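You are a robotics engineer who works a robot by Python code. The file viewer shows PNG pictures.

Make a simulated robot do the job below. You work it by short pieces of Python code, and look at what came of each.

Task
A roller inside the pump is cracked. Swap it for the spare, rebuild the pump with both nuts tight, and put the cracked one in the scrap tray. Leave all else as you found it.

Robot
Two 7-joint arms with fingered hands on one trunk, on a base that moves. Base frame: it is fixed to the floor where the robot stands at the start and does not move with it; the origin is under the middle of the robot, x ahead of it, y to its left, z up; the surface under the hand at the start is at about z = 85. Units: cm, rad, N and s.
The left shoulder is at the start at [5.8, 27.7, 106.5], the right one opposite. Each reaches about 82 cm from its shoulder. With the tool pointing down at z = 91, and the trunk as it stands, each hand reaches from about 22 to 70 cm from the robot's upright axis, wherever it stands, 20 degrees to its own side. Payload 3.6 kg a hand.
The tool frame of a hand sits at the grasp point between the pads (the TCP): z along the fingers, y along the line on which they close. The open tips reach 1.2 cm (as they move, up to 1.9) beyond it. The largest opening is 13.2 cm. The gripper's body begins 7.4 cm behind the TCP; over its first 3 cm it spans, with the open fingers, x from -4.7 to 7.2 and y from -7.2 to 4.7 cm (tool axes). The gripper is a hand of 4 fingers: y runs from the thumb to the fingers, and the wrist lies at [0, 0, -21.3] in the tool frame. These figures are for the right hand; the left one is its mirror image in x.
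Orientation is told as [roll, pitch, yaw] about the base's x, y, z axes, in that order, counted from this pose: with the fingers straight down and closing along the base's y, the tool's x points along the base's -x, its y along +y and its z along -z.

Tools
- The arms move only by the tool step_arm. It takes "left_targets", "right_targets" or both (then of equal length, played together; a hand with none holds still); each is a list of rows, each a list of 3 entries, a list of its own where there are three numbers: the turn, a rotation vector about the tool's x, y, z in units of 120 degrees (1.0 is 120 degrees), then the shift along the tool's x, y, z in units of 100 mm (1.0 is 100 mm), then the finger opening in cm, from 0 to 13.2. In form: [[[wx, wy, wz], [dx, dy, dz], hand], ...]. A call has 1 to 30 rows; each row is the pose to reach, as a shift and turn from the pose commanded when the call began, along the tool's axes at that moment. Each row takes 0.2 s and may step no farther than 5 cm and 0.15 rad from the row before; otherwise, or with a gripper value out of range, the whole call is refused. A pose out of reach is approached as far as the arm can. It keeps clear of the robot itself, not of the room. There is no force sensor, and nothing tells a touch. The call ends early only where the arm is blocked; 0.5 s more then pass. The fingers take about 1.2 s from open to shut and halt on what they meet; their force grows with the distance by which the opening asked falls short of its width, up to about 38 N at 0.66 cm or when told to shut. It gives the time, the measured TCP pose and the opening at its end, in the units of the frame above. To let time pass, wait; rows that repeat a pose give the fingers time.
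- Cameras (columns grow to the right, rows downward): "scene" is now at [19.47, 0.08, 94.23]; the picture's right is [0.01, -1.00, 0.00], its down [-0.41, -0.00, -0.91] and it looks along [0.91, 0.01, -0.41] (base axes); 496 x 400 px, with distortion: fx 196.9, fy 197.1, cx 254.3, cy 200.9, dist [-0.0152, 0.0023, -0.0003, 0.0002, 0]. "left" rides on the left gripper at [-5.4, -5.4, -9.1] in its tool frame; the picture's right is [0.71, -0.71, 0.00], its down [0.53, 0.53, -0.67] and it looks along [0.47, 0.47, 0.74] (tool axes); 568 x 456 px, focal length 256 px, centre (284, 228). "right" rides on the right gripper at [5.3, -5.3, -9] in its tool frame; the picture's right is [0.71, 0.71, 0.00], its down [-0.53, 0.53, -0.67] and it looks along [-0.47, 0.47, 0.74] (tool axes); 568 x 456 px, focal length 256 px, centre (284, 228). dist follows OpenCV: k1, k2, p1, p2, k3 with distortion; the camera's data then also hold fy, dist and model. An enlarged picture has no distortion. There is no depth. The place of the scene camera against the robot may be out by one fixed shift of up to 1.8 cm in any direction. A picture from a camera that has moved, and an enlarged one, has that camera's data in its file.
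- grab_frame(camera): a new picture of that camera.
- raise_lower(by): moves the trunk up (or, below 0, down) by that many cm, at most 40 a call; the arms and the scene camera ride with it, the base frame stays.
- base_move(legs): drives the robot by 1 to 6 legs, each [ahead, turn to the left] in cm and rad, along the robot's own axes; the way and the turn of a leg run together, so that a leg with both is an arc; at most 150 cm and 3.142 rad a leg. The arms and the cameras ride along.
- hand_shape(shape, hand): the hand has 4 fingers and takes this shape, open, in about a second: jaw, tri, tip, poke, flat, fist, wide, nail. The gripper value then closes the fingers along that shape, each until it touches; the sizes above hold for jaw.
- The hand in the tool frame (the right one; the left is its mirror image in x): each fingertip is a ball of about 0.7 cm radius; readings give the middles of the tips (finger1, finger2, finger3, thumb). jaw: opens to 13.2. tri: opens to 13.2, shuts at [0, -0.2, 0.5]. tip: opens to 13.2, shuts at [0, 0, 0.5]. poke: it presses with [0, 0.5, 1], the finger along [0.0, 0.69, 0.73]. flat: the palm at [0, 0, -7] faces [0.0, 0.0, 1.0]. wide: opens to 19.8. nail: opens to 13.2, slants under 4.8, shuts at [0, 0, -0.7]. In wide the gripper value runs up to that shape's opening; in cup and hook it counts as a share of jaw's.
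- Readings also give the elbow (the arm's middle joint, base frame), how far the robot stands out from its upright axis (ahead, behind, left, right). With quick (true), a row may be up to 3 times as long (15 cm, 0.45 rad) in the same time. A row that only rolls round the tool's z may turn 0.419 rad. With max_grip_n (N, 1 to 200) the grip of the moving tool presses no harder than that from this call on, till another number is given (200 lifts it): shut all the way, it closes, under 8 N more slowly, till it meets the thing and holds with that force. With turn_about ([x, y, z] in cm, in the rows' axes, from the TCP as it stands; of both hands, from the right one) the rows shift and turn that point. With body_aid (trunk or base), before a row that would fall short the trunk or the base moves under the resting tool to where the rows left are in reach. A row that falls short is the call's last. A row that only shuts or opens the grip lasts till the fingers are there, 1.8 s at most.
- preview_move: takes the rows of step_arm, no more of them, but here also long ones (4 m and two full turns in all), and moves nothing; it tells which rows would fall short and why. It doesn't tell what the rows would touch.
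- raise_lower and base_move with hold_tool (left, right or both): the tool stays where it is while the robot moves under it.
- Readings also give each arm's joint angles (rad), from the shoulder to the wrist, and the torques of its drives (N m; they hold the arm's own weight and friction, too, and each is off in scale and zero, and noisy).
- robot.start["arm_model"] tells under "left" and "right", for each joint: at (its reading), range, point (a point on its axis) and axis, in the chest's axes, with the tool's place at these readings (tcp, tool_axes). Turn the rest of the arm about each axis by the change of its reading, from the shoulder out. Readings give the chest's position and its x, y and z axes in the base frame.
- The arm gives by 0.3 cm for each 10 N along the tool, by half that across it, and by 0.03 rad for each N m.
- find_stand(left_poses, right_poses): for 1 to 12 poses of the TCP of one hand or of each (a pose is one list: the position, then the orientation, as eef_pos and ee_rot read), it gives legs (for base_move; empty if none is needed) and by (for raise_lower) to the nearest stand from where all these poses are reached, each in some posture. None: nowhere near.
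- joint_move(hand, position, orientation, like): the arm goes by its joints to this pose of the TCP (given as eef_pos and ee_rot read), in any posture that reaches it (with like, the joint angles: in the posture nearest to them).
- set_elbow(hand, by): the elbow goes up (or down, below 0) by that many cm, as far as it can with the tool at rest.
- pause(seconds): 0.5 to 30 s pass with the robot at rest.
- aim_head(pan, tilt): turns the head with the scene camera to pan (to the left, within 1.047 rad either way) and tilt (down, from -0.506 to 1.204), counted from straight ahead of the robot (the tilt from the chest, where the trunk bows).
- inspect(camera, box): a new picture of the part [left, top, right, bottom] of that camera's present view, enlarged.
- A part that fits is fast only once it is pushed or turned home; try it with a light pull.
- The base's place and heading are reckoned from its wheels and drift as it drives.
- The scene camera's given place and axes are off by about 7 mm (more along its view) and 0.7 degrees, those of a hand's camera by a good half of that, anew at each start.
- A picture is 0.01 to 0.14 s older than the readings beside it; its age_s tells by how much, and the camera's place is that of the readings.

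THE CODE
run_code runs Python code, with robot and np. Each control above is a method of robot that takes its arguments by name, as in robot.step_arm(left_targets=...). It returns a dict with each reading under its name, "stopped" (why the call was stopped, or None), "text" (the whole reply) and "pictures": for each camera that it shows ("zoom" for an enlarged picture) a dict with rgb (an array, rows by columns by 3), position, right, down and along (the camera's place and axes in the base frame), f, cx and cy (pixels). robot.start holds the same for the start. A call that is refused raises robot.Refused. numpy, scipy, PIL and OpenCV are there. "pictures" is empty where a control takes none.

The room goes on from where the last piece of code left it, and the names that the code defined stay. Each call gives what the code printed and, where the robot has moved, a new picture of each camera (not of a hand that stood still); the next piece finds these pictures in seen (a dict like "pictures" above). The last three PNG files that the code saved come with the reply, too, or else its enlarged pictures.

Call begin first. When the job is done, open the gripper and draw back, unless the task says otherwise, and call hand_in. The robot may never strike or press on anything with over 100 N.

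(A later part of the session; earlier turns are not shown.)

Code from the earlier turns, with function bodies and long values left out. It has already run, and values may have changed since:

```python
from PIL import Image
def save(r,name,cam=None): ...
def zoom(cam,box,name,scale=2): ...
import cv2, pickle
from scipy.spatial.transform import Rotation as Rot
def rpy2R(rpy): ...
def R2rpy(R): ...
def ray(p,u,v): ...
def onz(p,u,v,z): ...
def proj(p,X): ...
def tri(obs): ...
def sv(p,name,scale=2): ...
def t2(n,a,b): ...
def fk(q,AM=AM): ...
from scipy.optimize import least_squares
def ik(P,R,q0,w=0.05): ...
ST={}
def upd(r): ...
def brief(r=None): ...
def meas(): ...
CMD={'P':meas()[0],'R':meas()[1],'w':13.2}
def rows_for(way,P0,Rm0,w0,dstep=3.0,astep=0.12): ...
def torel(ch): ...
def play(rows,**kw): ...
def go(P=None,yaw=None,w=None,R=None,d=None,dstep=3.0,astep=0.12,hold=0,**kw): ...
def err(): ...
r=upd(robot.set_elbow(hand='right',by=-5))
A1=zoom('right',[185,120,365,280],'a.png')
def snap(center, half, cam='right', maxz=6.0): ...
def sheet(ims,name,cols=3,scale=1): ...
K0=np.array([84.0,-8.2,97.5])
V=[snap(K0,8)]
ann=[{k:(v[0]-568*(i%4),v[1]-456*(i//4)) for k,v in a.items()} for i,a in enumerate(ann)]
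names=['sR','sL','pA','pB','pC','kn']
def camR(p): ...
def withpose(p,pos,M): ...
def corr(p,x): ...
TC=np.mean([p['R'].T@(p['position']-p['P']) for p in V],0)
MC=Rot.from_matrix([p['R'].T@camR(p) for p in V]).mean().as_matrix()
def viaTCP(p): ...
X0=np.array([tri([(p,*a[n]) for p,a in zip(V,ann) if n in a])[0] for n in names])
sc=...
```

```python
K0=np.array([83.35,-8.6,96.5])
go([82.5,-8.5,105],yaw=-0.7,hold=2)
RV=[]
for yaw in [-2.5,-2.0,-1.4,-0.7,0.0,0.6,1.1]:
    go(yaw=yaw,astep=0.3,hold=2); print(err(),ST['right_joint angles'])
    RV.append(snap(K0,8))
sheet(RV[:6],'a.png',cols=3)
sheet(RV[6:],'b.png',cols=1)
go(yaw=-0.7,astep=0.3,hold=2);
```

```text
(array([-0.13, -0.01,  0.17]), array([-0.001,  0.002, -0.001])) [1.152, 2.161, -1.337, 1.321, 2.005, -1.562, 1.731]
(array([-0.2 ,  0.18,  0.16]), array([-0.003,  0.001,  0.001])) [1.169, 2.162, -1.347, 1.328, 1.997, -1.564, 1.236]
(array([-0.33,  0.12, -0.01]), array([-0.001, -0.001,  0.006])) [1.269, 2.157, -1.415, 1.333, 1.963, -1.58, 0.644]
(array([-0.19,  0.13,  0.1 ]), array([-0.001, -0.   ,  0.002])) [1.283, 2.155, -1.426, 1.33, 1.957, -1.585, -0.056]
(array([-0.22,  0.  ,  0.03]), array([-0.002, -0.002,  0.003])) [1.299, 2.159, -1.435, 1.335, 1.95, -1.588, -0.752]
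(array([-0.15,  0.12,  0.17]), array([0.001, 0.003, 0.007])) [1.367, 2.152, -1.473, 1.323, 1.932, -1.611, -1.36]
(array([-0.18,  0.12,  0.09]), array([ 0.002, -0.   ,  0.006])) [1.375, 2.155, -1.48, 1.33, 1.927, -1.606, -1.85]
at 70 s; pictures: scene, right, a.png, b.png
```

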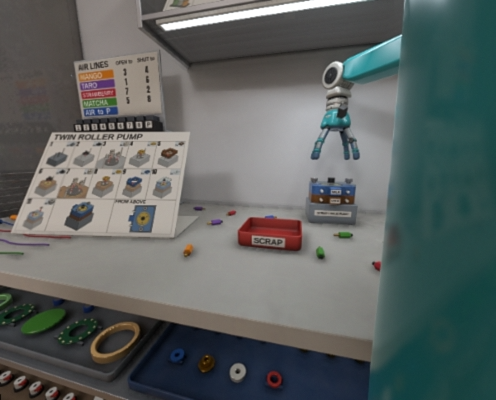

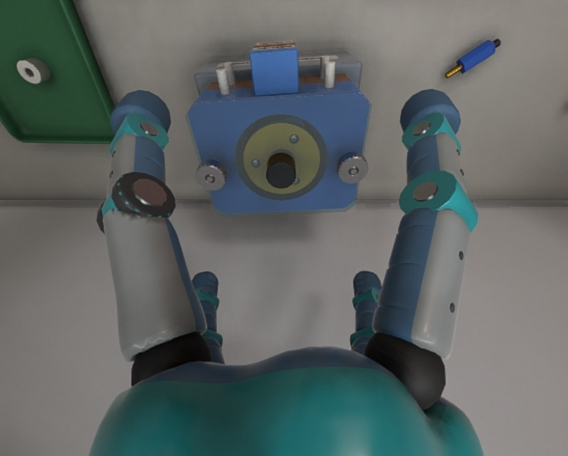

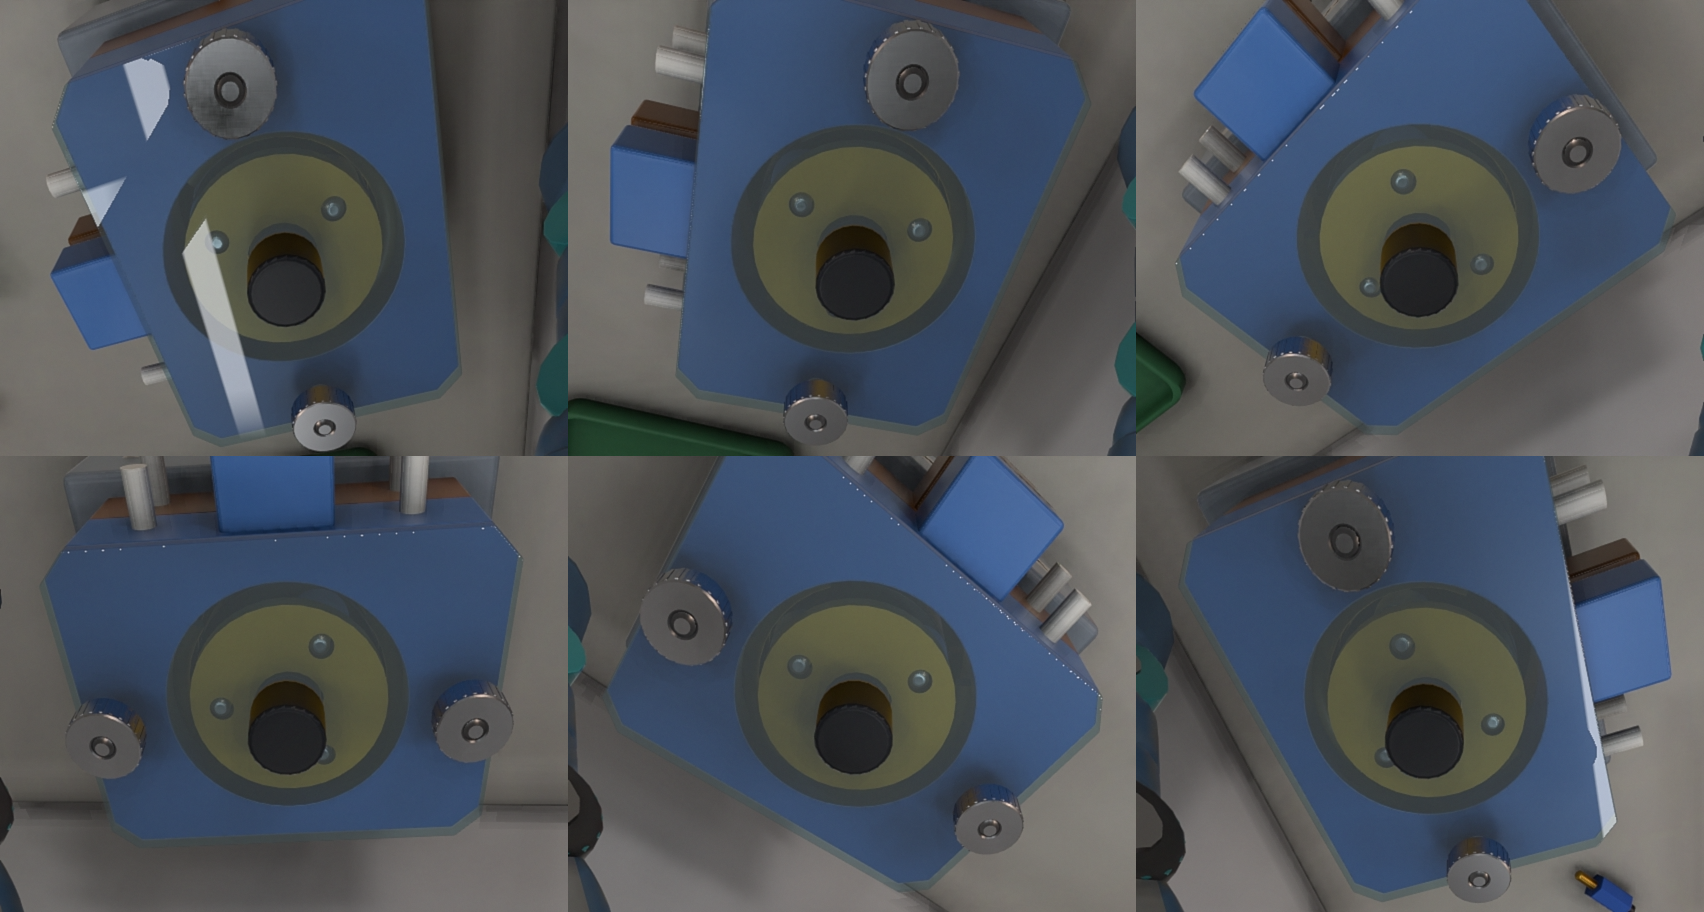

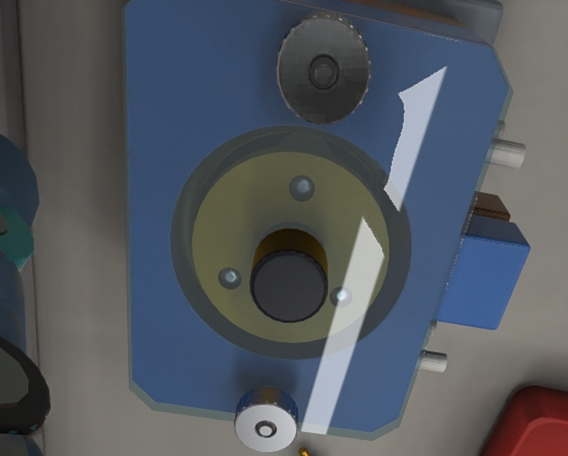

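```python
from scipy.ndimage import map_coordinates, gaussian_filter
def prep(p):
    if 'g' not in p: p['g']=np.stack([gaussian_filter(p['rgb'][...,c].astype(np.float32),0.8) for c in range(3)])
    return p['g']
def circ(c,r,n=40,a0=0,a1=2*np.pi):
    a=np.linspace(a0,a1,n,endpoint=False)+(a1-a0)/n/2
    P=np.array(c,float)+r*np.stack([np.cos(a),np.sin(a),0*a],1)
    return P,np.stack([-np.sin(a),np.cos(a),0*a],1)
def seg(a,b,n=12):
    a=np.array(a,float);b=np.array(b,float);t=(np.arange(n)+.5)/n
    return a+(b-a)*t[:,None],np.tile((b-a)/np.linalg.norm(b-a),(n,1))
def cat(L): return np.vstack([l[0] for l in L]),np.vstack([l[1] for l in L])
def xf(PT,R,t): return PT[0]@R.T+t,PT[1]@R.T
def Rz(a): return Rot.from_euler('z',a).as_matrix()
def edges(c,PT,S=5,thr=1.0):
    g=prep(c);P,T=PT
    u=proj(c,P);t=proj(c,P+0.01*T)-u;t/=np.linalg.norm(t,axis=1)[:,None]+1e-12
    n=np.stack([-t[:,1],t[:,0]],1)
    s=np.arange(-S-1,S+1.01,0.25)
    prof=0
    for k in (-1.5,0,1.5):
        xy=u[:,None,:]+n[:,None,:]*s[None,:,None]+k*t[:,None,:]
        prof=prof+np.stack([map_coordinates(g[ch],[xy[...,1]-PO,xy[...,0]-PO],order=1,mode='nearest') for ch in range(3)])/3
    gr=np.linalg.norm(prof[:,:,8:]-prof[:,:,:-8],axis=0)/2; ss=s[4:-4]
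    sc=gr*np.exp(-0.5*(ss/(S*0.9))**2)
    i=sc.argmax(1); m=gr[np.arange(len(i)),i]
    off=np.zeros(len(i))
    for j in range(len(i)):
        a,b=max(0,i[j]-5),min(len(ss),i[j]+6); w=np.clip(gr[j,a:b]-0.7*gr[j,a:b].max(),0,None)
        off[j]=(w@ss[a:b])/(w.sum()+1e-9)
    H,W=g.shape[1:]
    ok=(m>thr)&(i>0)&(i<len(ss)-1)&(u[:,0]>3)&(u[:,0]<W-3)&(u[:,1]>3)&(u[:,1]<H-3)
    return u+n*off[:,None],n,ok
PO=0.5
def eres(c,PT,E):
    m,n,ok=E; return (((proj(c,PT[0])-m)*n).sum(1))[ok]
def overlay(c,PTs,scale=2,cols=None):
    im=np.array(Image.fromarray(c['rgb']).resize((int(c['rgb'].shape[1]*scale),int(c['rgb'].shape[0]*scale)),Image.LANCZOS))
    if isinstance(PTs,tuple): PTs=[PTs]
    for k,PT in enumerate(PTs):
        col=[(255,0,0),(0,255,0),(255,255,0),(0,255,255),(255,0,255)][k%5]
        for u in proj(c,PT[0] if isinstance(PT,tuple) else PT)*scale:
            if np.all(np.abs(u)<1e4): cv2.circle(im,(int(round((u[0]-.5)*8)),int(round((u[1]-.5)*8))),10,col,-1,cv2.LINE_AA,3)
    return im
ann2=[dict(sL=(230,90),sR=(324,429),pA=(217,243),pC=(334,210),kn=(286,290)),
dict(sL=(912,83),sR=(816,423),pA=(800,205),pC=(920,230),kn=(855,285)),
dict(sL=(1577,152),sR=(1296,382),pA=(1402,182),pC=(1482,264),pB=(1370,288),kn=(1419,282)),
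dict(sR=(103,748),sL=(475,731),pA=(321,647),pB=(221,709),kn=(287,739)),
dict(sR=(682,625),sL=(989,830),pA=(920,681),pB=(799,667),kn=(853,738)),
dict(sR=(1345,542),sL=(1479,880),pA=(1493,724),pB=(1401,647),kn=(1424,742))]
ann2=[{k:(v[0]-568*(i%3),v[1]-456*(i//3)) for k,v in a.items()} for i,a in enumerate(ann2)]+[dict(sR=(323,73),sL=(266,429),pA=(341,296),pB=(301,188),pC=(230,278),kn=(289,286))]
AV=V+RV;AN=ann+ann2
def avgpose(p):
    q=viaTCP(p); return withpose(p,(np.array(p['position'])+q['position'])/2,Rot.from_matrix([camR(p),camR(q)]).mean().as_matrix())
AVa=[avgpose(p) for p in AV]
for p in AVa: prep(p)
nv=len(AV)
def f(x):
    X=x[6:24].reshape(-1,3);o=[]
    for i,(p,a) in enumerate(zip(AVa,AN)):
        c=corr(p,x[:6]+x[24+6*i:30+6*i])
        o+=list((proj(c,X[[names.index(n) for n in a]])-np.array(list(a.values()))).ravel()/0.7)
    D=x[24:].reshape(-1,6)
    return np.r_[o,(D/np.array([.07]*3+[.002]*3)).ravel(),x[:3]/np.array([.4,.4,.8]),x[3:6]/0.008]
s=least_squares(f,np.r_[np.zeros(6),X0.ravel(),np.zeros(6*nv)])
print(s.x[:6],MC@s.x[:3]+TC);Xb=s.x[6:24].reshape(-1,3);print(Xb);print(np.std(s.x[24:].reshape(-1,6),0), np.sqrt(np.mean(s.fun[:170]**2)))
xb=s.x.copy()
CB=[corr(p,xb[:6]+xb[24+6*i:30+6*i]) for i,p in enumerate(AVa)]
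ctr=(Xb[0]+Xb[1])/2; dv=Xb[1]-Xb[0]; pyaw=np.arctan2(-dv[0],dv[1]); print(ctr,pyaw,np.linalg.norm(dv))
def loc(X): return (np.array(X)-ctr)@Rz(pyaw)
print(loc(Xb))
def T(*obs): 
    X,e=tri([(CB[i],u,v) for i,u,v in obs]); return loc(X),e
print('blue back corner L',T((0,469,286),(7,2161-1704,541-456)) )
for z in [-1.9,-2.0,-2.1]:
    print(z,[loc(onz(CB[13],u,v-456,ctr[2]+z))[:2] for u,v in [(167,697),(408,692),(287,582),(288,805)]],[loc(onz(CB[16],u,v,ctr[2]+z))[:2] for u,v in [(171,242),(411,242),(292,126),(291,358)]])
```

```text
[-0.096 -0.282 -1.103  0.006 -0.001  0.002] [ 5.975 -6.046 -9.557]
[[ 84.05  -13.774  98.256]
 [ 82.6    -3.444  98.252]
 [ 81.42   -7.815  96.238]
 [ 83.605 -10.612  96.246]
 [ 84.934  -7.314  96.237]
 [ 83.329  -8.604  98.239]]
[0.033 0.035 0.02  0.001 0.001 0.001] 0.567039390785874
[83.325 -8.609 98.254] 0.13946697696319882 10.431538995304244
[[-0.    -5.216  0.002]
 [-0.     5.216 -0.002]
 [-1.776  1.05  -2.016]
 [-0.001 -2.023 -2.008]
 [ 1.774  1.058 -2.017]
 [ 0.005  0.004 -0.016]]
blue back corner L (array([ 4.154,  5.971, -1.453]), [0.389, 0.389])
-1.9 [array([-0.526, -3.569]), array([-0.313,  3.588]), array([-3.62 ,  0.201]), array([ 3.583, -0.204])] [array([3.579, 0.166]), array([-3.45 , -1.094]), array([ 0.511, -3.564]), array([-0.542,  3.523])]
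-2.0 [array([-0.478, -3.593]), array([-0.263,  3.604]), array([-3.588,  0.198]), array([ 3.655, -0.209])] [array([3.595, 0.211]), array([-3.472, -1.056]), array([ 0.51, -3.54]), array([-0.549,  3.586])]
-2.1 [array([-0.429, -3.617]), array([-0.213,  3.619]), array([-3.556,  0.195]), array([ 3.726, -0.214])] [array([3.611, 0.256]), array([-3.495, -1.018]), array([ 0.509, -3.516]), array([-0.556,  3.65 ])]
at 70 s; pictures: none, as the robot has not moved
```

```python
HE=xb[:6].copy()
def cal(p): return corr(avgpose(p),HE)
go([80,-8.3,105],yaw=-0.646,hold=1)
F=[];FS=[]
for w in [5.6,2.1,0.0]:
    go(w=w,hold=3); print(ST['right_width'],ST['right_fingertips'])
    F.append(snap(CMD['P']+[0,0,-0.5],5)); FS.append(snap(CMD['P']+[0,0,2],7,cam='scene'))
ims=[]
for p in F:
    c=cal(p); tips=p['P']+p['tips']@p['R'].T
    ims.append(overlay(c,[tips,p['P'][None]],scale=1))
sheet(ims+FS,'a.png',cols=3)
```

```text
5.53 [[3.43, -0.07, 0.57], [-0.05, 3.46, 0.46], [-3.41, -0.04, 0.43], [-0.07, -3.45, 0.63]]
2.05 [[1.6, 0.0, 0.48], [0.0, 1.58, 0.49], [-1.64, 0.01, 0.54], [-0.07, -1.72, 0.47]]
0.02 [[0.51, 0.06, 0.5], [0.0, 0.39, 0.57], [-0.57, 0.04, 0.45], [-0.05, -0.4, 0.45]]
at 76 s; pictures: scene, right, a.png
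```

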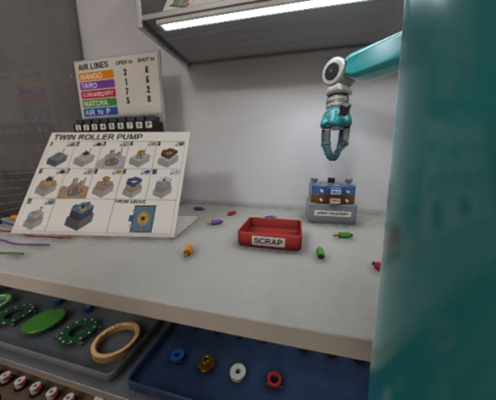

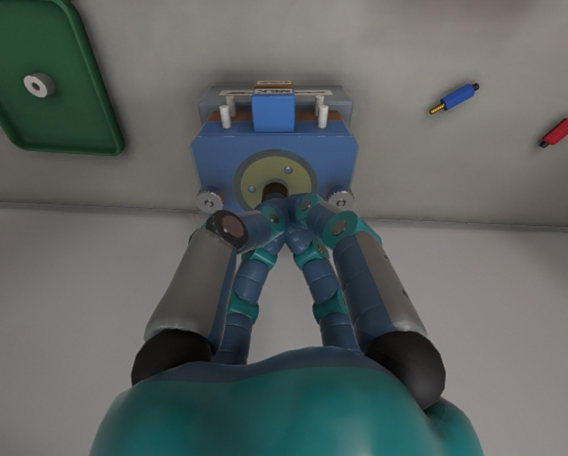

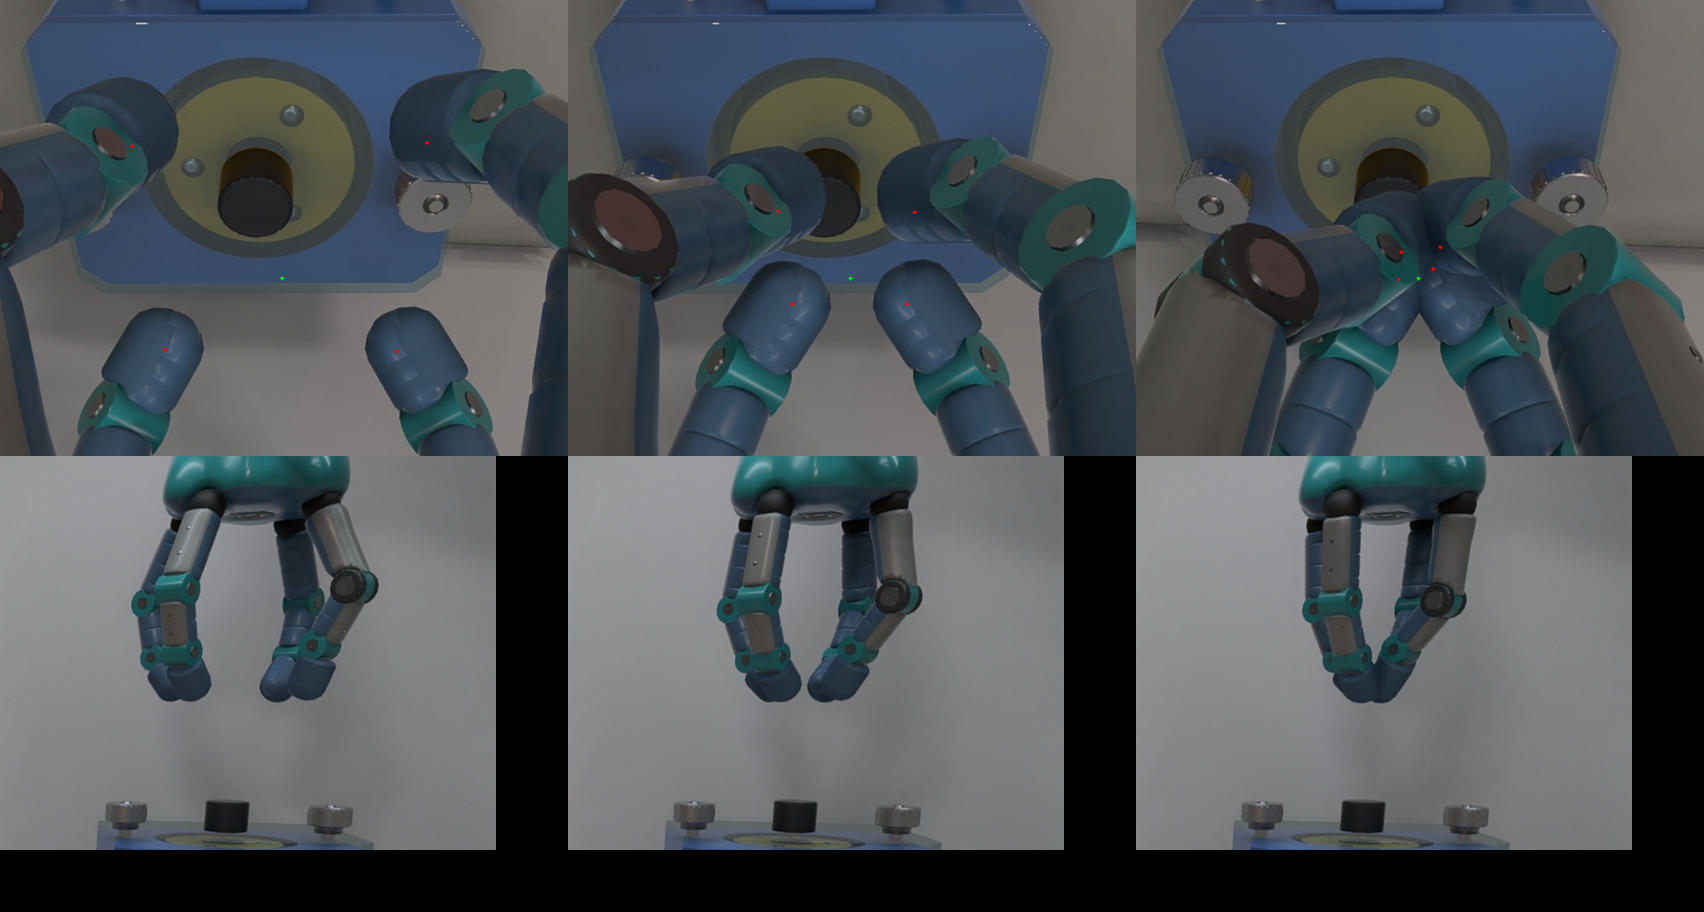

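```python
def W(x): return ctr+Rz(pyaw)@np.array(x,float)
RP=Rz(pyaw)
# plug + spare for bench height
print('spare top',tri([(CB[7],1829-1704,863-456),(cal(dict(seen['right'],P=meas()[0],R=meas()[1])),36,87)]))
for z in (85,85.5):
    print('wall',[onz(CB[13],u,v-456,z) for u,v in [(30,803),(540,808)]])
# corners of blue top / lid
print('blue backL',T((13,483,806-456),(11,1087-568,88),(16,131,379)))
print('lid backL',T((13,483,816-456),(11,1090-568,101),(16,131,389)))
print('blue backR',T((13,140,838-456),(11,911-568,425),(12,1398-1136,425)))
print('tab front L top',T((11,611-568,147),(12,1270-1136,10),(16,498,328),(15,1671-1136,678-456)))
print('tab front R top',T((11,610-568,243),(12,1196-1136,93),(16,529,247),(15,1660-1136,580-456)))
go([72,-9,105],yaw=-0.646,w=13.2)
F=[];FS=[]
for sh in ['tri','tip','nail']:
    r=upd(robot.hand_shape(shape=sh,hand='right')); print(sh,ST['right_width'],ST['right_fingertips'])
    go(w=1.6,hold=3); print(ST['right_width'],ST['right_fingertips'])
    F.append(snap(CMD['P']+[0,0,-0.5],7)); FS.append(snap(CMD['P']+[0,0,2],10,cam='scene'))
sheet(F+FS,'a.png',cols=3)
r=upd(robot.hand_shape(shape='jaw',hand='right')); CMD['w']=13.2
```

```text
spare top (array([ 80.913, -32.598,  86.909]), [0.008, 0.008])
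wall [array([ 96.092, -21.82 ,  85.   ]), array([93.976,  5.995, 85.   ])]
wall [array([ 95.718, -21.607,  85.5  ]), array([93.637,  5.739, 85.5  ])]
blue backL (array([ 4.785,  5.995, -2.512]), [0.664, 0.465, 0.255])
lid backL (array([ 4.645,  5.848, -1.735]), [0.639, 0.46, 0.226])
blue backR (array([ 3.346, -4.586, -0.081]), [0.274, 0.242, 0.462])
tab front L top (array([-7.143,  1.451, -2.3  ]), [0.031, 0.161, 0.103, 0.031])
tab front R top (array([-7.153, -1.396, -2.294]), [0.044, 0.05, 0.036, 0.027])
tri 13.17 [[7.19, 0.04, 0.56], [0.11, 7.2, 0.55], [-7.22, -0.01, 0.53], [0.03, -7.33, 0.47]]
1.61 [[1.31, 0.05, 0.55], [-0.02, 1.38, 0.56], [-1.43, -0.04, 0.49], [-0.04, -1.54, 0.48]]
tip 12.55 [[9.35, -0.03, -0.69], [0.08, 7.09, 0.63], [-9.31, 0.01, -0.69], [0.01, -7.24, 0.47]]
1.55 [[9.47, -0.03, -0.76], [0.01, 1.48, 0.48], [-9.54, 0.01, -0.88], [-0.02, -1.45, 0.47]]
nail 13.14 [[9.47, -0.03, -0.76], [-0.03, 7.11, 0.56], [-9.54, 0.01, -0.88], [-0.05, -7.11, 0.61]]
1.63 [[9.47, -0.03, -0.76], [-0.06, 1.37, -0.69], [-9.54, 0.01, -0.88], [-0.01, -1.55, -0.78]]
at 90 s; pictures: scene, right, a.png
```

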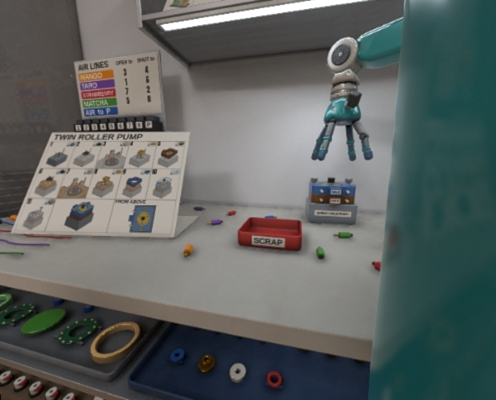

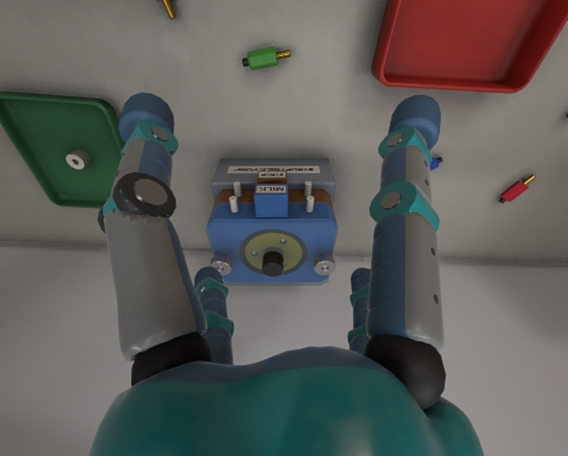

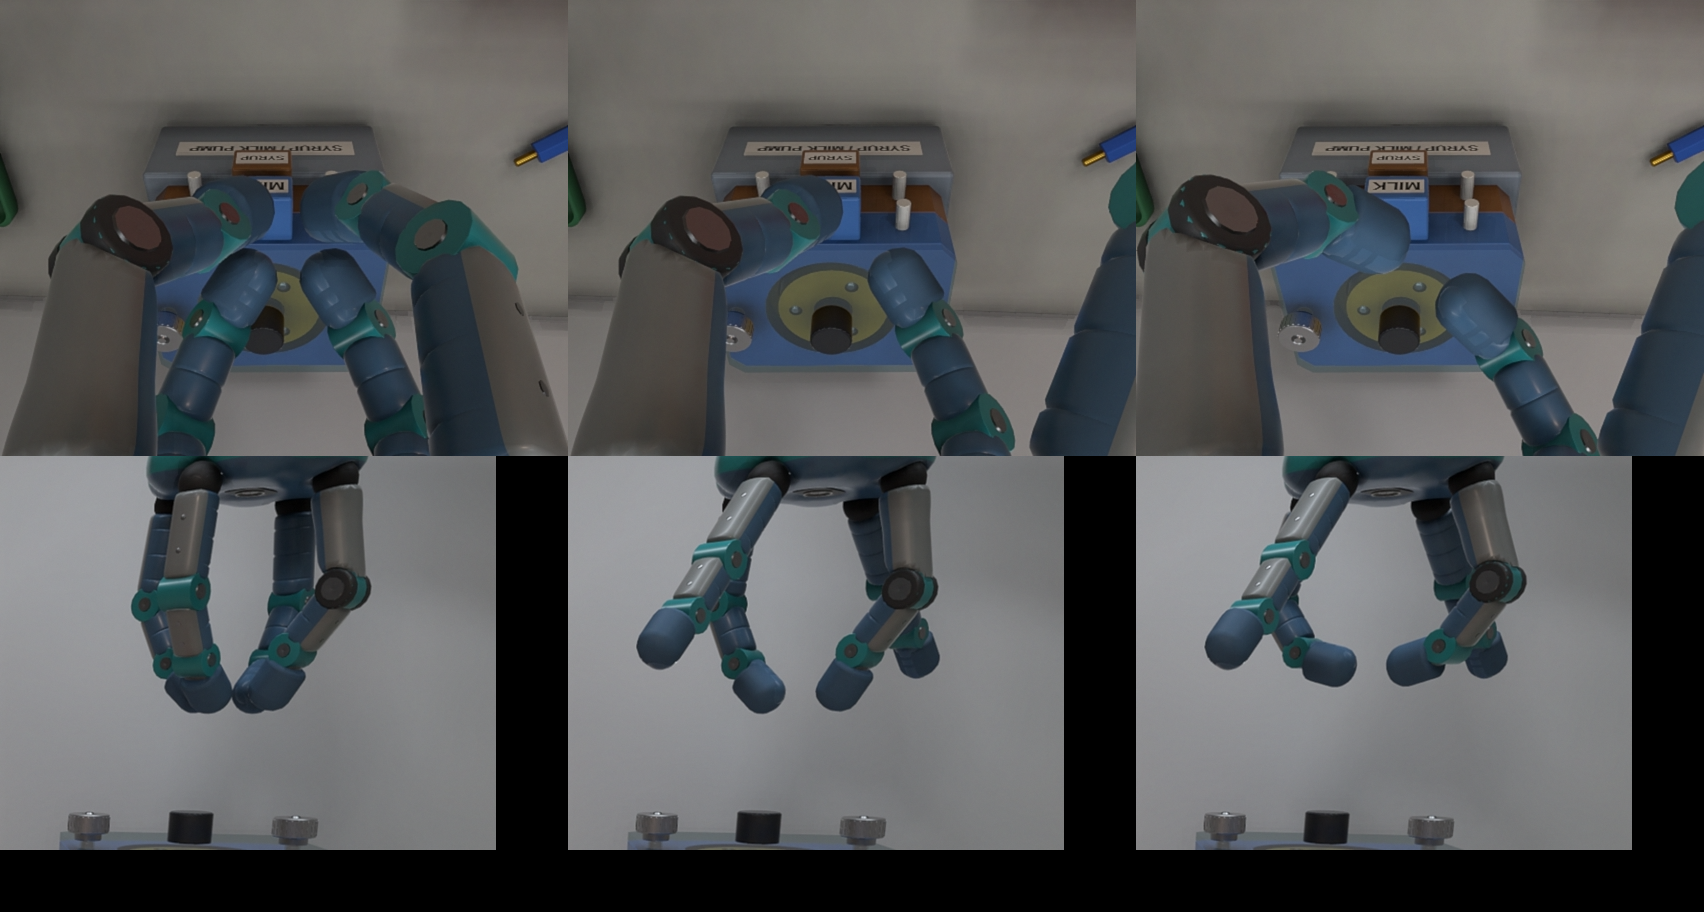

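```python
SP0=snap(W([0,0,-4]),7,cam='scene'); sv(SP0,'a.png',2.5)
for i,pts in [(13,[(140,838),(110,820),(455,826),(483,806),(48,580),(516,560)]),(11,[(1087-568,90),(1073-568,62),(911-568,425),(943-568,413),(700-568,398),(680-568,373)])]:
    print([loc(onz(CB[i],u,v-456*(i==13),ctr[2]-2.0))[:2] for u,v in pts])
def octa(a,b,c,z,n=10):
    P=[(-a,-b+c),(-a,b-c),(-a+c,b),(a-c,b),(a,b-c),(a,-b+c),(a-c,-b),(-a+c,-b)]
    return [seg((*P[i],z),(*P[(i+1)%8],z),n if i%2==0 else 2) for i in range(8)]
m=cat(octa(4.9,6.3,0.7,-2.0)+[circ([0,0,-2],3.6),circ([0,0,-2.1],3.0),circ([0,5.2,-0.05],1.05,16),circ([0,-5.2,-.05],1.05,16),circ([0,0,0],1.0,16)])
sheet([overlay(CB[i],xf(m,RP,ctr),1.5) for i in (13,11)],'b.png',cols=2)
```

```text
[array([ 4.808, -5.52 ]), array([ 3.97 , -6.392]), array([4.844, 5.537]), array([4.037, 6.393]), array([-3.973, -6.148]), array([-3.824,  6.19 ])]
[array([4.773, 5.587]), array([4.128, 6.099]), array([ 3.828, -6.249]), array([ 4.792, -5.444]), array([-3.936, -6.636]), array([-4.718, -5.671])]
at 90 s; pictures: a.png, b.png
```

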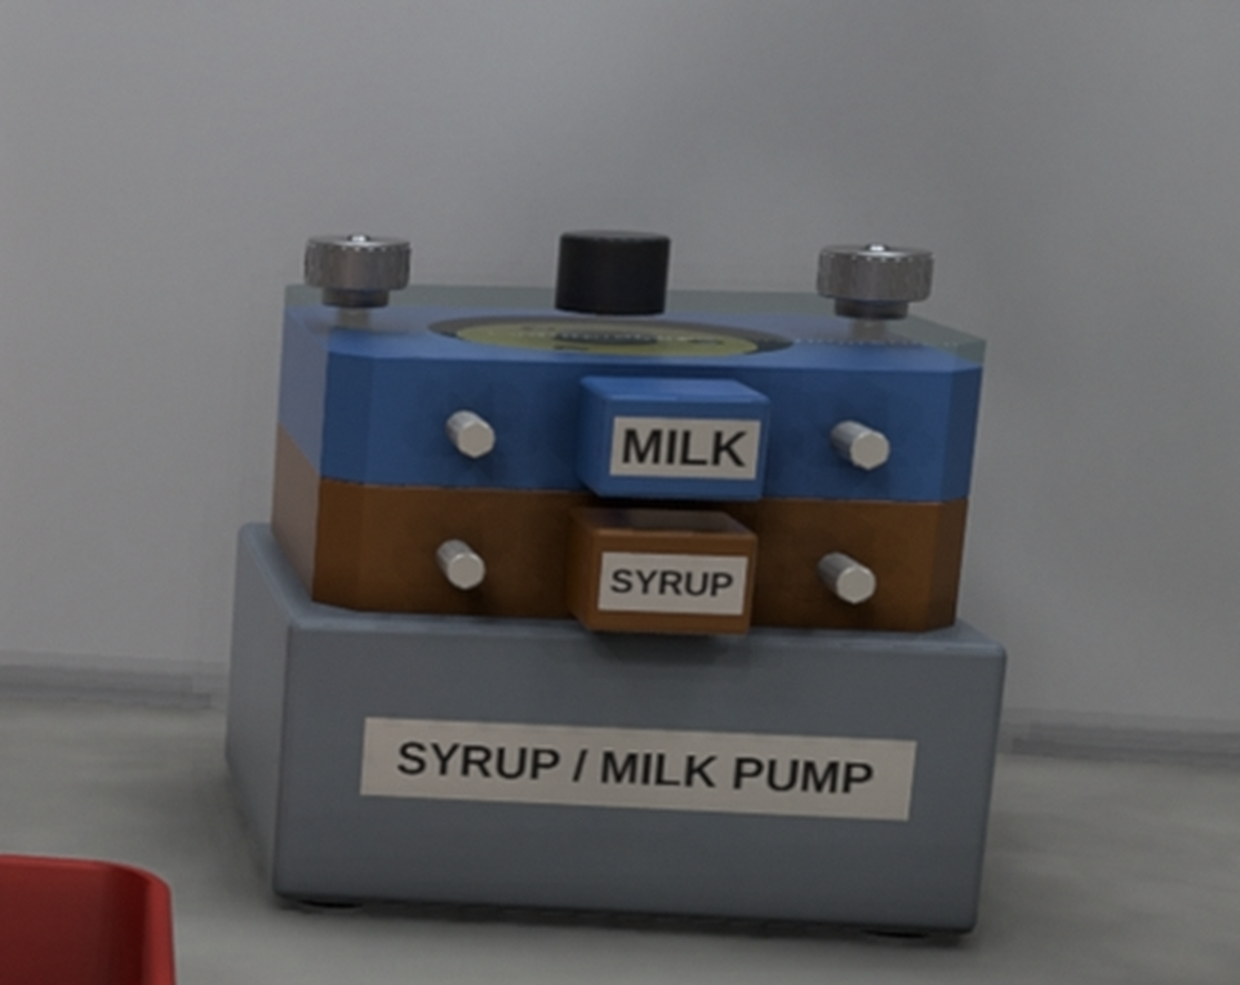

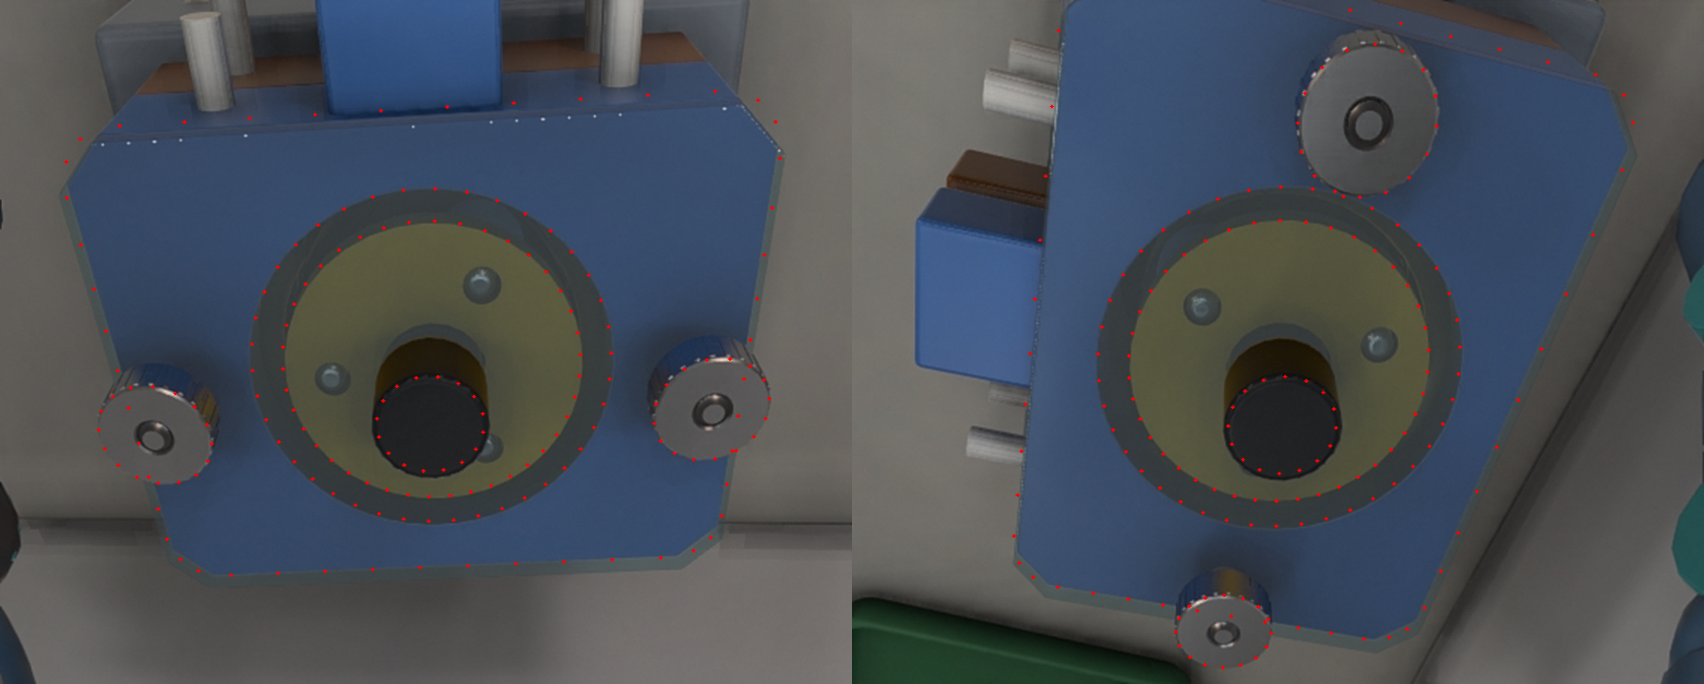

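```python
def topmodel(d):
    a,b,c,zb,rb,rr,zr,hx,hy,ha,gx,gy,zl,lx,ly,la=d
    o=octa(a,b,c,zb); l=octa(a,b,c,zl)
    H=xf(cat([o[2],o[3],o[4],o[5],o[6],circ([0,0,zb],rb,40)]),Rz(ha),np.array([hx,hy,0]))
    L=xf(cat([l[2],l[3],l[4],l[5],l[6]]),Rz(la),np.array([lx,ly,0]))
    return cat([H,circ([gx,gy,zr],rr,40),L])
def farside(c,PT,cen):
    # keep outline points whose outward normal faces away from the camera
    n=np.cross(PT[1],[0,0,1]); n*=np.sign(((PT[0]-cen)*n).sum(1))[:,None]
    return ((PT[0]-c['position'])*n).sum(1)>1.5
d0=np.array([4.8,6.2,0.8,-2.0,3.6,3.0,-2.1,0,0,0,0,0,-1.6,0,0,0])
x=np.r_[xb,d0]; nb=len(xb)
isout=np.r_[np.ones(34),np.zeros(80),np.ones(34)].astype(bool)
for it in range(3):
    Es=[]
    M=xf(topmodel(x[nb:]),RP,ctr)
    for i,p in enumerate(AVa):
        c=corr(p,x[:6]+x[24+6*i:30+6*i]); m_,n_,ok=edges(c,M,S=3,thr=1.5)
        ok&=(~isout)|farside(c,M,ctr); Es.append((m_,n_,ok))
    def g(x):
        M=xf(topmodel(x[nb:]),RP,ctr); o=[f(x[:nb])]
        for i,p in enumerate(AVa):
            e=eres(corr(p,x[:6]+x[24+6*i:30+6*i]),M,Es[i])/0.4
            o.append(np.sign(e)*np.sqrt(np.log1p(e*e)))
        return np.concatenate(o)
    s=least_squares(g,x,max_nfev=8,x_scale='jac'); x=s.x
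    print(x[:6],x[nb:],np.median(np.abs(s.fun[320:]))*0.4)
xb=x[:nb].copy(); HE=xb[:6].copy(); dtop=x[nb:].copy()
Xb=xb[6:24].reshape(-1,3); print(Xb, MC@HE[:3]+TC); print(loc(Xb))
CB=[corr(p,xb[:6]+xb[24+6*i:30+6*i]) for i,p in enumerate(AVa)]
TCc=TC+MC@HE[:3]; MCc=MC@Rot.from_rotvec(HE[3:]).as_matrix()
def toolof(c):
    R=camR(c)@MCc.T; return np.array(c['position'])-R@TCc,R
cm=[([75,-8.5,105],-0.7),([80,-8.3,104],-0.7),([83,-8.3,105],-0.7),([81,-11,104],0.0),([82.5,-14,104],0.7),([82.5,-9,106],0.8),([80,-5,104],-1.4),([82,-3,104],-2.1),([82.5,-8,106],-2.3),([78,-8.3,109],-0.7)]+[([82.5,-8.5,105],y) for y in [-2.5,-2.0,-1.4,-0.7,0.0,0.6,1.1]]
for c,(P,y) in zip(CB,cm):
    Pt,Rt=toolof(c); print(Pt-P,R2rpy(Rt)-[0,0,y])
```

```text
[-0.104 -0.289 -1.115  0.006 -0.001  0.002] [ 4.804  6.207  0.801 -1.948  3.619  2.987 -2.056 -0.008 -0.001  0.     0.002  0.038 -1.464  0.004 -0.016 -0.001] 0.11291796683239637
[-0.103 -0.291 -1.121  0.006 -0.001  0.003] [ 4.806  6.209  0.8   -1.946  3.62   2.987 -2.05  -0.011  0.007 -0.    -0.002  0.047 -1.427 -0.01   0.003 -0.   ] 0.10348667140066803
[-0.104 -0.291 -1.121  0.006 -0.001  0.003] [ 4.806  6.209  0.8   -1.945  3.62   2.987 -2.049 -0.011  0.007 -0.    -0.002  0.048 -1.426 -0.01   0.003 -0.   ] 0.10492708773766574
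[[ 84.043 -13.789  98.225]
 [ 82.601  -3.435  98.218]
 [ 81.414  -7.815  96.197]
 [ 83.601 -10.622  96.211]
 [ 84.932  -7.315  96.193]
 [ 83.327  -8.609  98.204]] [ 5.983 -6.065 -9.564]
[[-0.009 -5.23  -0.029]
 [ 0.002  5.224 -0.036]
 [-1.782  1.052 -2.057]
 [-0.006 -2.032 -2.043]
 [ 1.772  1.058 -2.061]
 [ 0.002 -0.    -0.05 ]]
[-0.184  0.079  0.092] [-0. -0. -0.]
[-0.211 -0.029  0.197] [-0.002  0.001 -0.   ]
[-0.291  0.016  0.124] [-0.002  0.001  0.   ]
[-0.163  0.024  0.014] [ 0.003 -0.     0.003]
[-0.097  0.056  0.089] [0.003 0.002 0.002]
[-0.149  0.083  0.072] [-0.001 -0.005 -0.001]
[-0.16   0.13   0.099] [-0.002  0.002 -0.003]
[-0.297  0.137  0.09 ] [ 0.001  0.004 -0.003]
[-0.187  0.019  0.157] [ 0.002  0.003 -0.001]
[-0.232  0.05   0.044] [0.002 0.002 0.004]
[-0.142  0.092  0.088] [ 0.001 -0.003 -0.001]
[-0.22   0.096  0.068] [ 0.001 -0.004 -0.   ]
[-0.193  0.146  0.027] [-0.001 -0.001  0.002]
[-0.115  0.082  0.064] [-0.002 -0.001  0.002]
[-0.181  0.045  0.076] [-0.003 -0.002  0.003]
[-0.102  0.117  0.093] [0.004 0.002 0.007]
[-0.124  0.152  0.004] [ 0.    -0.003  0.004]
at 90 s; pictures: none, as the robot has not moved
```

```python
CMD['P']=CMD['P']+np.array([-0.18,0.07,0.08])
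def full():
    p=dict(robot.grab_frame(camera='right')['pictures']['right']);p['P'],p['R']=meas();return p
SV=[]
for P,yaw in [([74,-9,108],-0.7),([70,8,108],-0.2),([58,0,106],-0.4),([64,-24,106],-1.2),([74,-28,106],-1.2)]:
    go(P,yaw=yaw,hold=1); print(err(),ST['right_joint angles'],ST['right_elbow'])
    SV.append(cal(full()))
def ortho(c,z,x0,x1,y0,y1,res):
    xs=np.arange(x1,x0,-1/res);ys=np.arange(y1,y0,-1/res)
    X,Y=np.meshgrid(xs,ys,indexing='ij');P=np.stack([X.ravel(),Y.ravel(),np.full(X.size,z)],1)
    uv=proj(c,P); uv[(P-c['position'])@c['along']<1]=-10
    uv=uv.reshape(*X.shape,2).astype(np.float32)-PO
    return cv2.remap(c['rgb'],uv[...,0],uv[...,1],cv2.INTER_CUBIC)
def grid(im,x0,x1,y0,y1,res,st=10):
    im=im.copy()
    for x in np.arange(np.ceil(x0/st)*st,x1,st):
        v=int((x1-x)*res);cv2.line(im,(0,v),(im.shape[1],v),(255,255,0),1);cv2.putText(im,str(int(x)),(2,v-2),0,0.4,(255,255,0),1)
    for y in np.arange(np.ceil(y0/st)*st,y1,st):
        u=int((y1-y)*res);cv2.line(im,(u,0),(u,im.shape[0]),(255,255,0),1);cv2.putText(im,str(int(y)),(u+2,10),0,0.4,(255,255,0),1)
    return im
B=(35,100,-60,35)
sheet([grid(ortho(c,85.8,*B,6),*B,6) for c in SV],'a.png',cols=3)
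```

```text
(array([-0.03, -0.14,  0.04]), array([-0.001,  0.001,  0.004])) [1.312, 2.349, -1.311, 1.707, 1.99, -1.644, 0.169] [57.44, -32.37, 126.24]
(array([ 0.08, -0.1 , -0.03]), array([-0.004, -0.002,  0.001])) [1.337, 1.871, -1.105, 1.581, 1.876, -1.751, 0.058] [63.49, -19.3, 123.16]
(array([-0.2 , -0.05, -0.09]), array([-0.   ,  0.   ,  0.005])) [1.377, 2.201, -1.133, 2.215, 2.044, -1.592, 0.553] [59.58, -28.65, 125.63]
!! None ['right hand out of reach, approached as far as the arm can: row 5 (row 5: joint 2, 6 at its end (1 is at the shoulder); short by 2.1 cm and 0.07 rad)']
Traceback (most recent call last):
  File "code22", line 7, in <module>
    go(P,yaw=yaw,hold=1); print(err(),ST['right_joint angles'],ST['right_elbow'])
    ~~^^^^^^^^^^^^^^^^^^
  File "code11", line 42, in go
    return play(rows,**kw)
  File "code11", line 33, in play
    raise RuntimeError('stopped')
RuntimeError: stopped
at 97 s; pictures: scene, right
```

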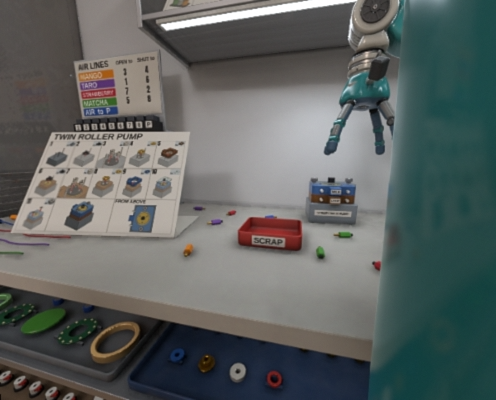

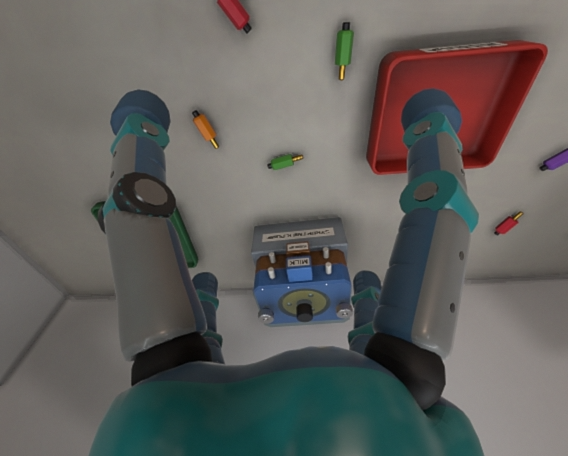

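```python
brief()
SV.append(cal(full()))
def ortho(c,z,x0,x1,y0,y1,res):
    xs=np.arange(x1,x0,-1/res);ys=np.arange(y1,y0,-1/res)
    X,Y=np.meshgrid(xs,ys,indexing='ij');P=np.stack([X.ravel(),Y.ravel(),np.full(X.size,z)],1)
    uv=proj(c,P); uv[(P-c['position'])@c['along']<1]=-10
    uv=uv.reshape(*X.shape,2).astype(np.float32)-PO
    return cv2.remap(c['rgb'],uv[...,0],uv[...,1],cv2.INTER_CUBIC)
def grid(im,x0,x1,y0,y1,res,st=10):
    im=im.copy()
    for x in np.arange(np.ceil(x0/st)*st,x1,st):
        v=int((x1-x)*res);cv2.line(im,(0,v),(im.shape[1],v),(255,255,0),1);cv2.putText(im,str(int(x)),(2,v-2),0,0.4,(255,255,0),1)
    for y in np.arange(np.ceil(y0/st)*st,y1,st):
        u=int((y1-y)*res);cv2.line(im,(u,0),(u,im.shape[0]),(255,255,0),1);cv2.putText(im,str(int(y)),(u+2,10),0,0.4,(255,255,0),1)
    return im
B=(35,100,-60,35)
sheet([grid(ortho(c,85.8,*B,8),*B,8) for c in SV],'a.png',cols=2)
def chest(): return np.array(ST['chest position']),np.array(ST['chest axes']).T
def ikw(P,yaw,q0):
    c,Rc=chest(); q,e=ik(Rc.T@(np.array(P,float)-c),Rc.T@rpy2R([0,0,yaw]),np.array(q0),w=0.3); return q,e
qn=np.array([1.28,2.155,-1.43,1.33,1.957,-1.585,-0.056])
for z in (88,105):
    print('z',z)
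    for x_ in range(90,40,-5):
        row=''
        for y_ in range(25,-50,-5):
            q,e=ikw([x_,y_,z],-0.7,qn); row+=' %4.2f'%q[1] if e<0.1 else '  -- '
        print(x_,row)
print('   ',list(range(25,-50,-5)))
```

```text
t 96.8 pos [60.89, -11.38, 106.02] rot [-0.001, -0.002, -0.775] w 13.2 stop None
   q [2.063, 2.562, -1.604, 2.274, 1.883, -1.976, 0.716] elbow [56.72, -37.3, 115.6] base [5.57, -15.22, 1.35]
z 88
90   --   --   --   --  1.35 1.57 1.71 1.81 1.88 1.92 1.93  --   --   --   -- 
85   --   --  1.20 1.47 1.64 1.77 1.88 1.98 2.06 2.13 2.24 2.39 2.49 2.54 2.53
80   --  1.22 1.45 1.61 1.76 1.89 2.00 2.10 2.20 2.30 2.41 2.52 2.57 2.57 2.57
75  1.14 1.37 1.54 1.69 1.83 1.96 2.09 2.20 2.31 2.42 2.54 2.57 2.57 2.57 2.57
70  1.25 1.43 1.59 1.74 1.88 2.02 2.15 2.28 2.40 2.53 2.57 2.57 2.57 2.57 2.57
65  1.29 1.45 1.61 1.75 1.90 2.05 2.19 2.33 2.48 2.57 2.57 2.57 2.57  --   -- 
60  1.29 1.45 1.60 1.74 1.89 2.05 2.21 2.37 2.55 2.57  --   --   --   --   -- 
55  1.27 1.41 1.56 1.70 1.86 2.02 2.19  --   --   --   --   --   --   --   -- 
50  1.22 1.36 1.49 1.63 1.78  --   --   --   --   --   --   --   --   --   -- 
45  1.15 1.27 1.40 1.52 1.66  --   --   --   --   --   --   --   --  2.26  -- 
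z 105
90   --   --   --   --   --  1.60 1.78 1.91 2.01 2.09 2.14 2.15  --   --   -- 
85   --   --   --  1.51 1.70 1.86 1.99 2.11 2.22 2.30 2.37 2.42 2.45 2.44 2.35
80   --  1.21 1.49 1.68 1.84 1.99 2.13 2.25 2.36 2.45 2.53 2.57 2.57 2.57 2.57
75  1.15 1.42 1.60 1.77 1.93 2.08 2.22 2.36 2.48  --   --   --   --   --   -- 
70  1.29 1.49 1.66 1.82 1.98 2.14 2.30 2.45 2.57  --   --   --   --   --   -- 
65  1.34 1.52 1.68 1.84 2.01 2.18 2.36 2.52  --   --   --   --   --   --   -- 
60  1.35 1.52 1.68 1.84 2.01 2.20 2.39 2.57  --   --   --   --   --   --   -- 
55  1.34 1.49 1.65 1.81 1.98 2.18 2.40 2.57  --   --   --   --   --   --   -- 
50  1.29 1.44 1.59 1.74 1.91 2.11  --   --   --   --   --   --   --   --   -- 
45  1.23 1.37 1.50 1.65 1.80 2.06  --   --   --   --   --   --   --   --   -- 
    [25, 20, 15, 10, 5, 0, -5, -10, -15, -20, -25, -30, -35, -40, -45]
at 97 s; pictures: a.png
```

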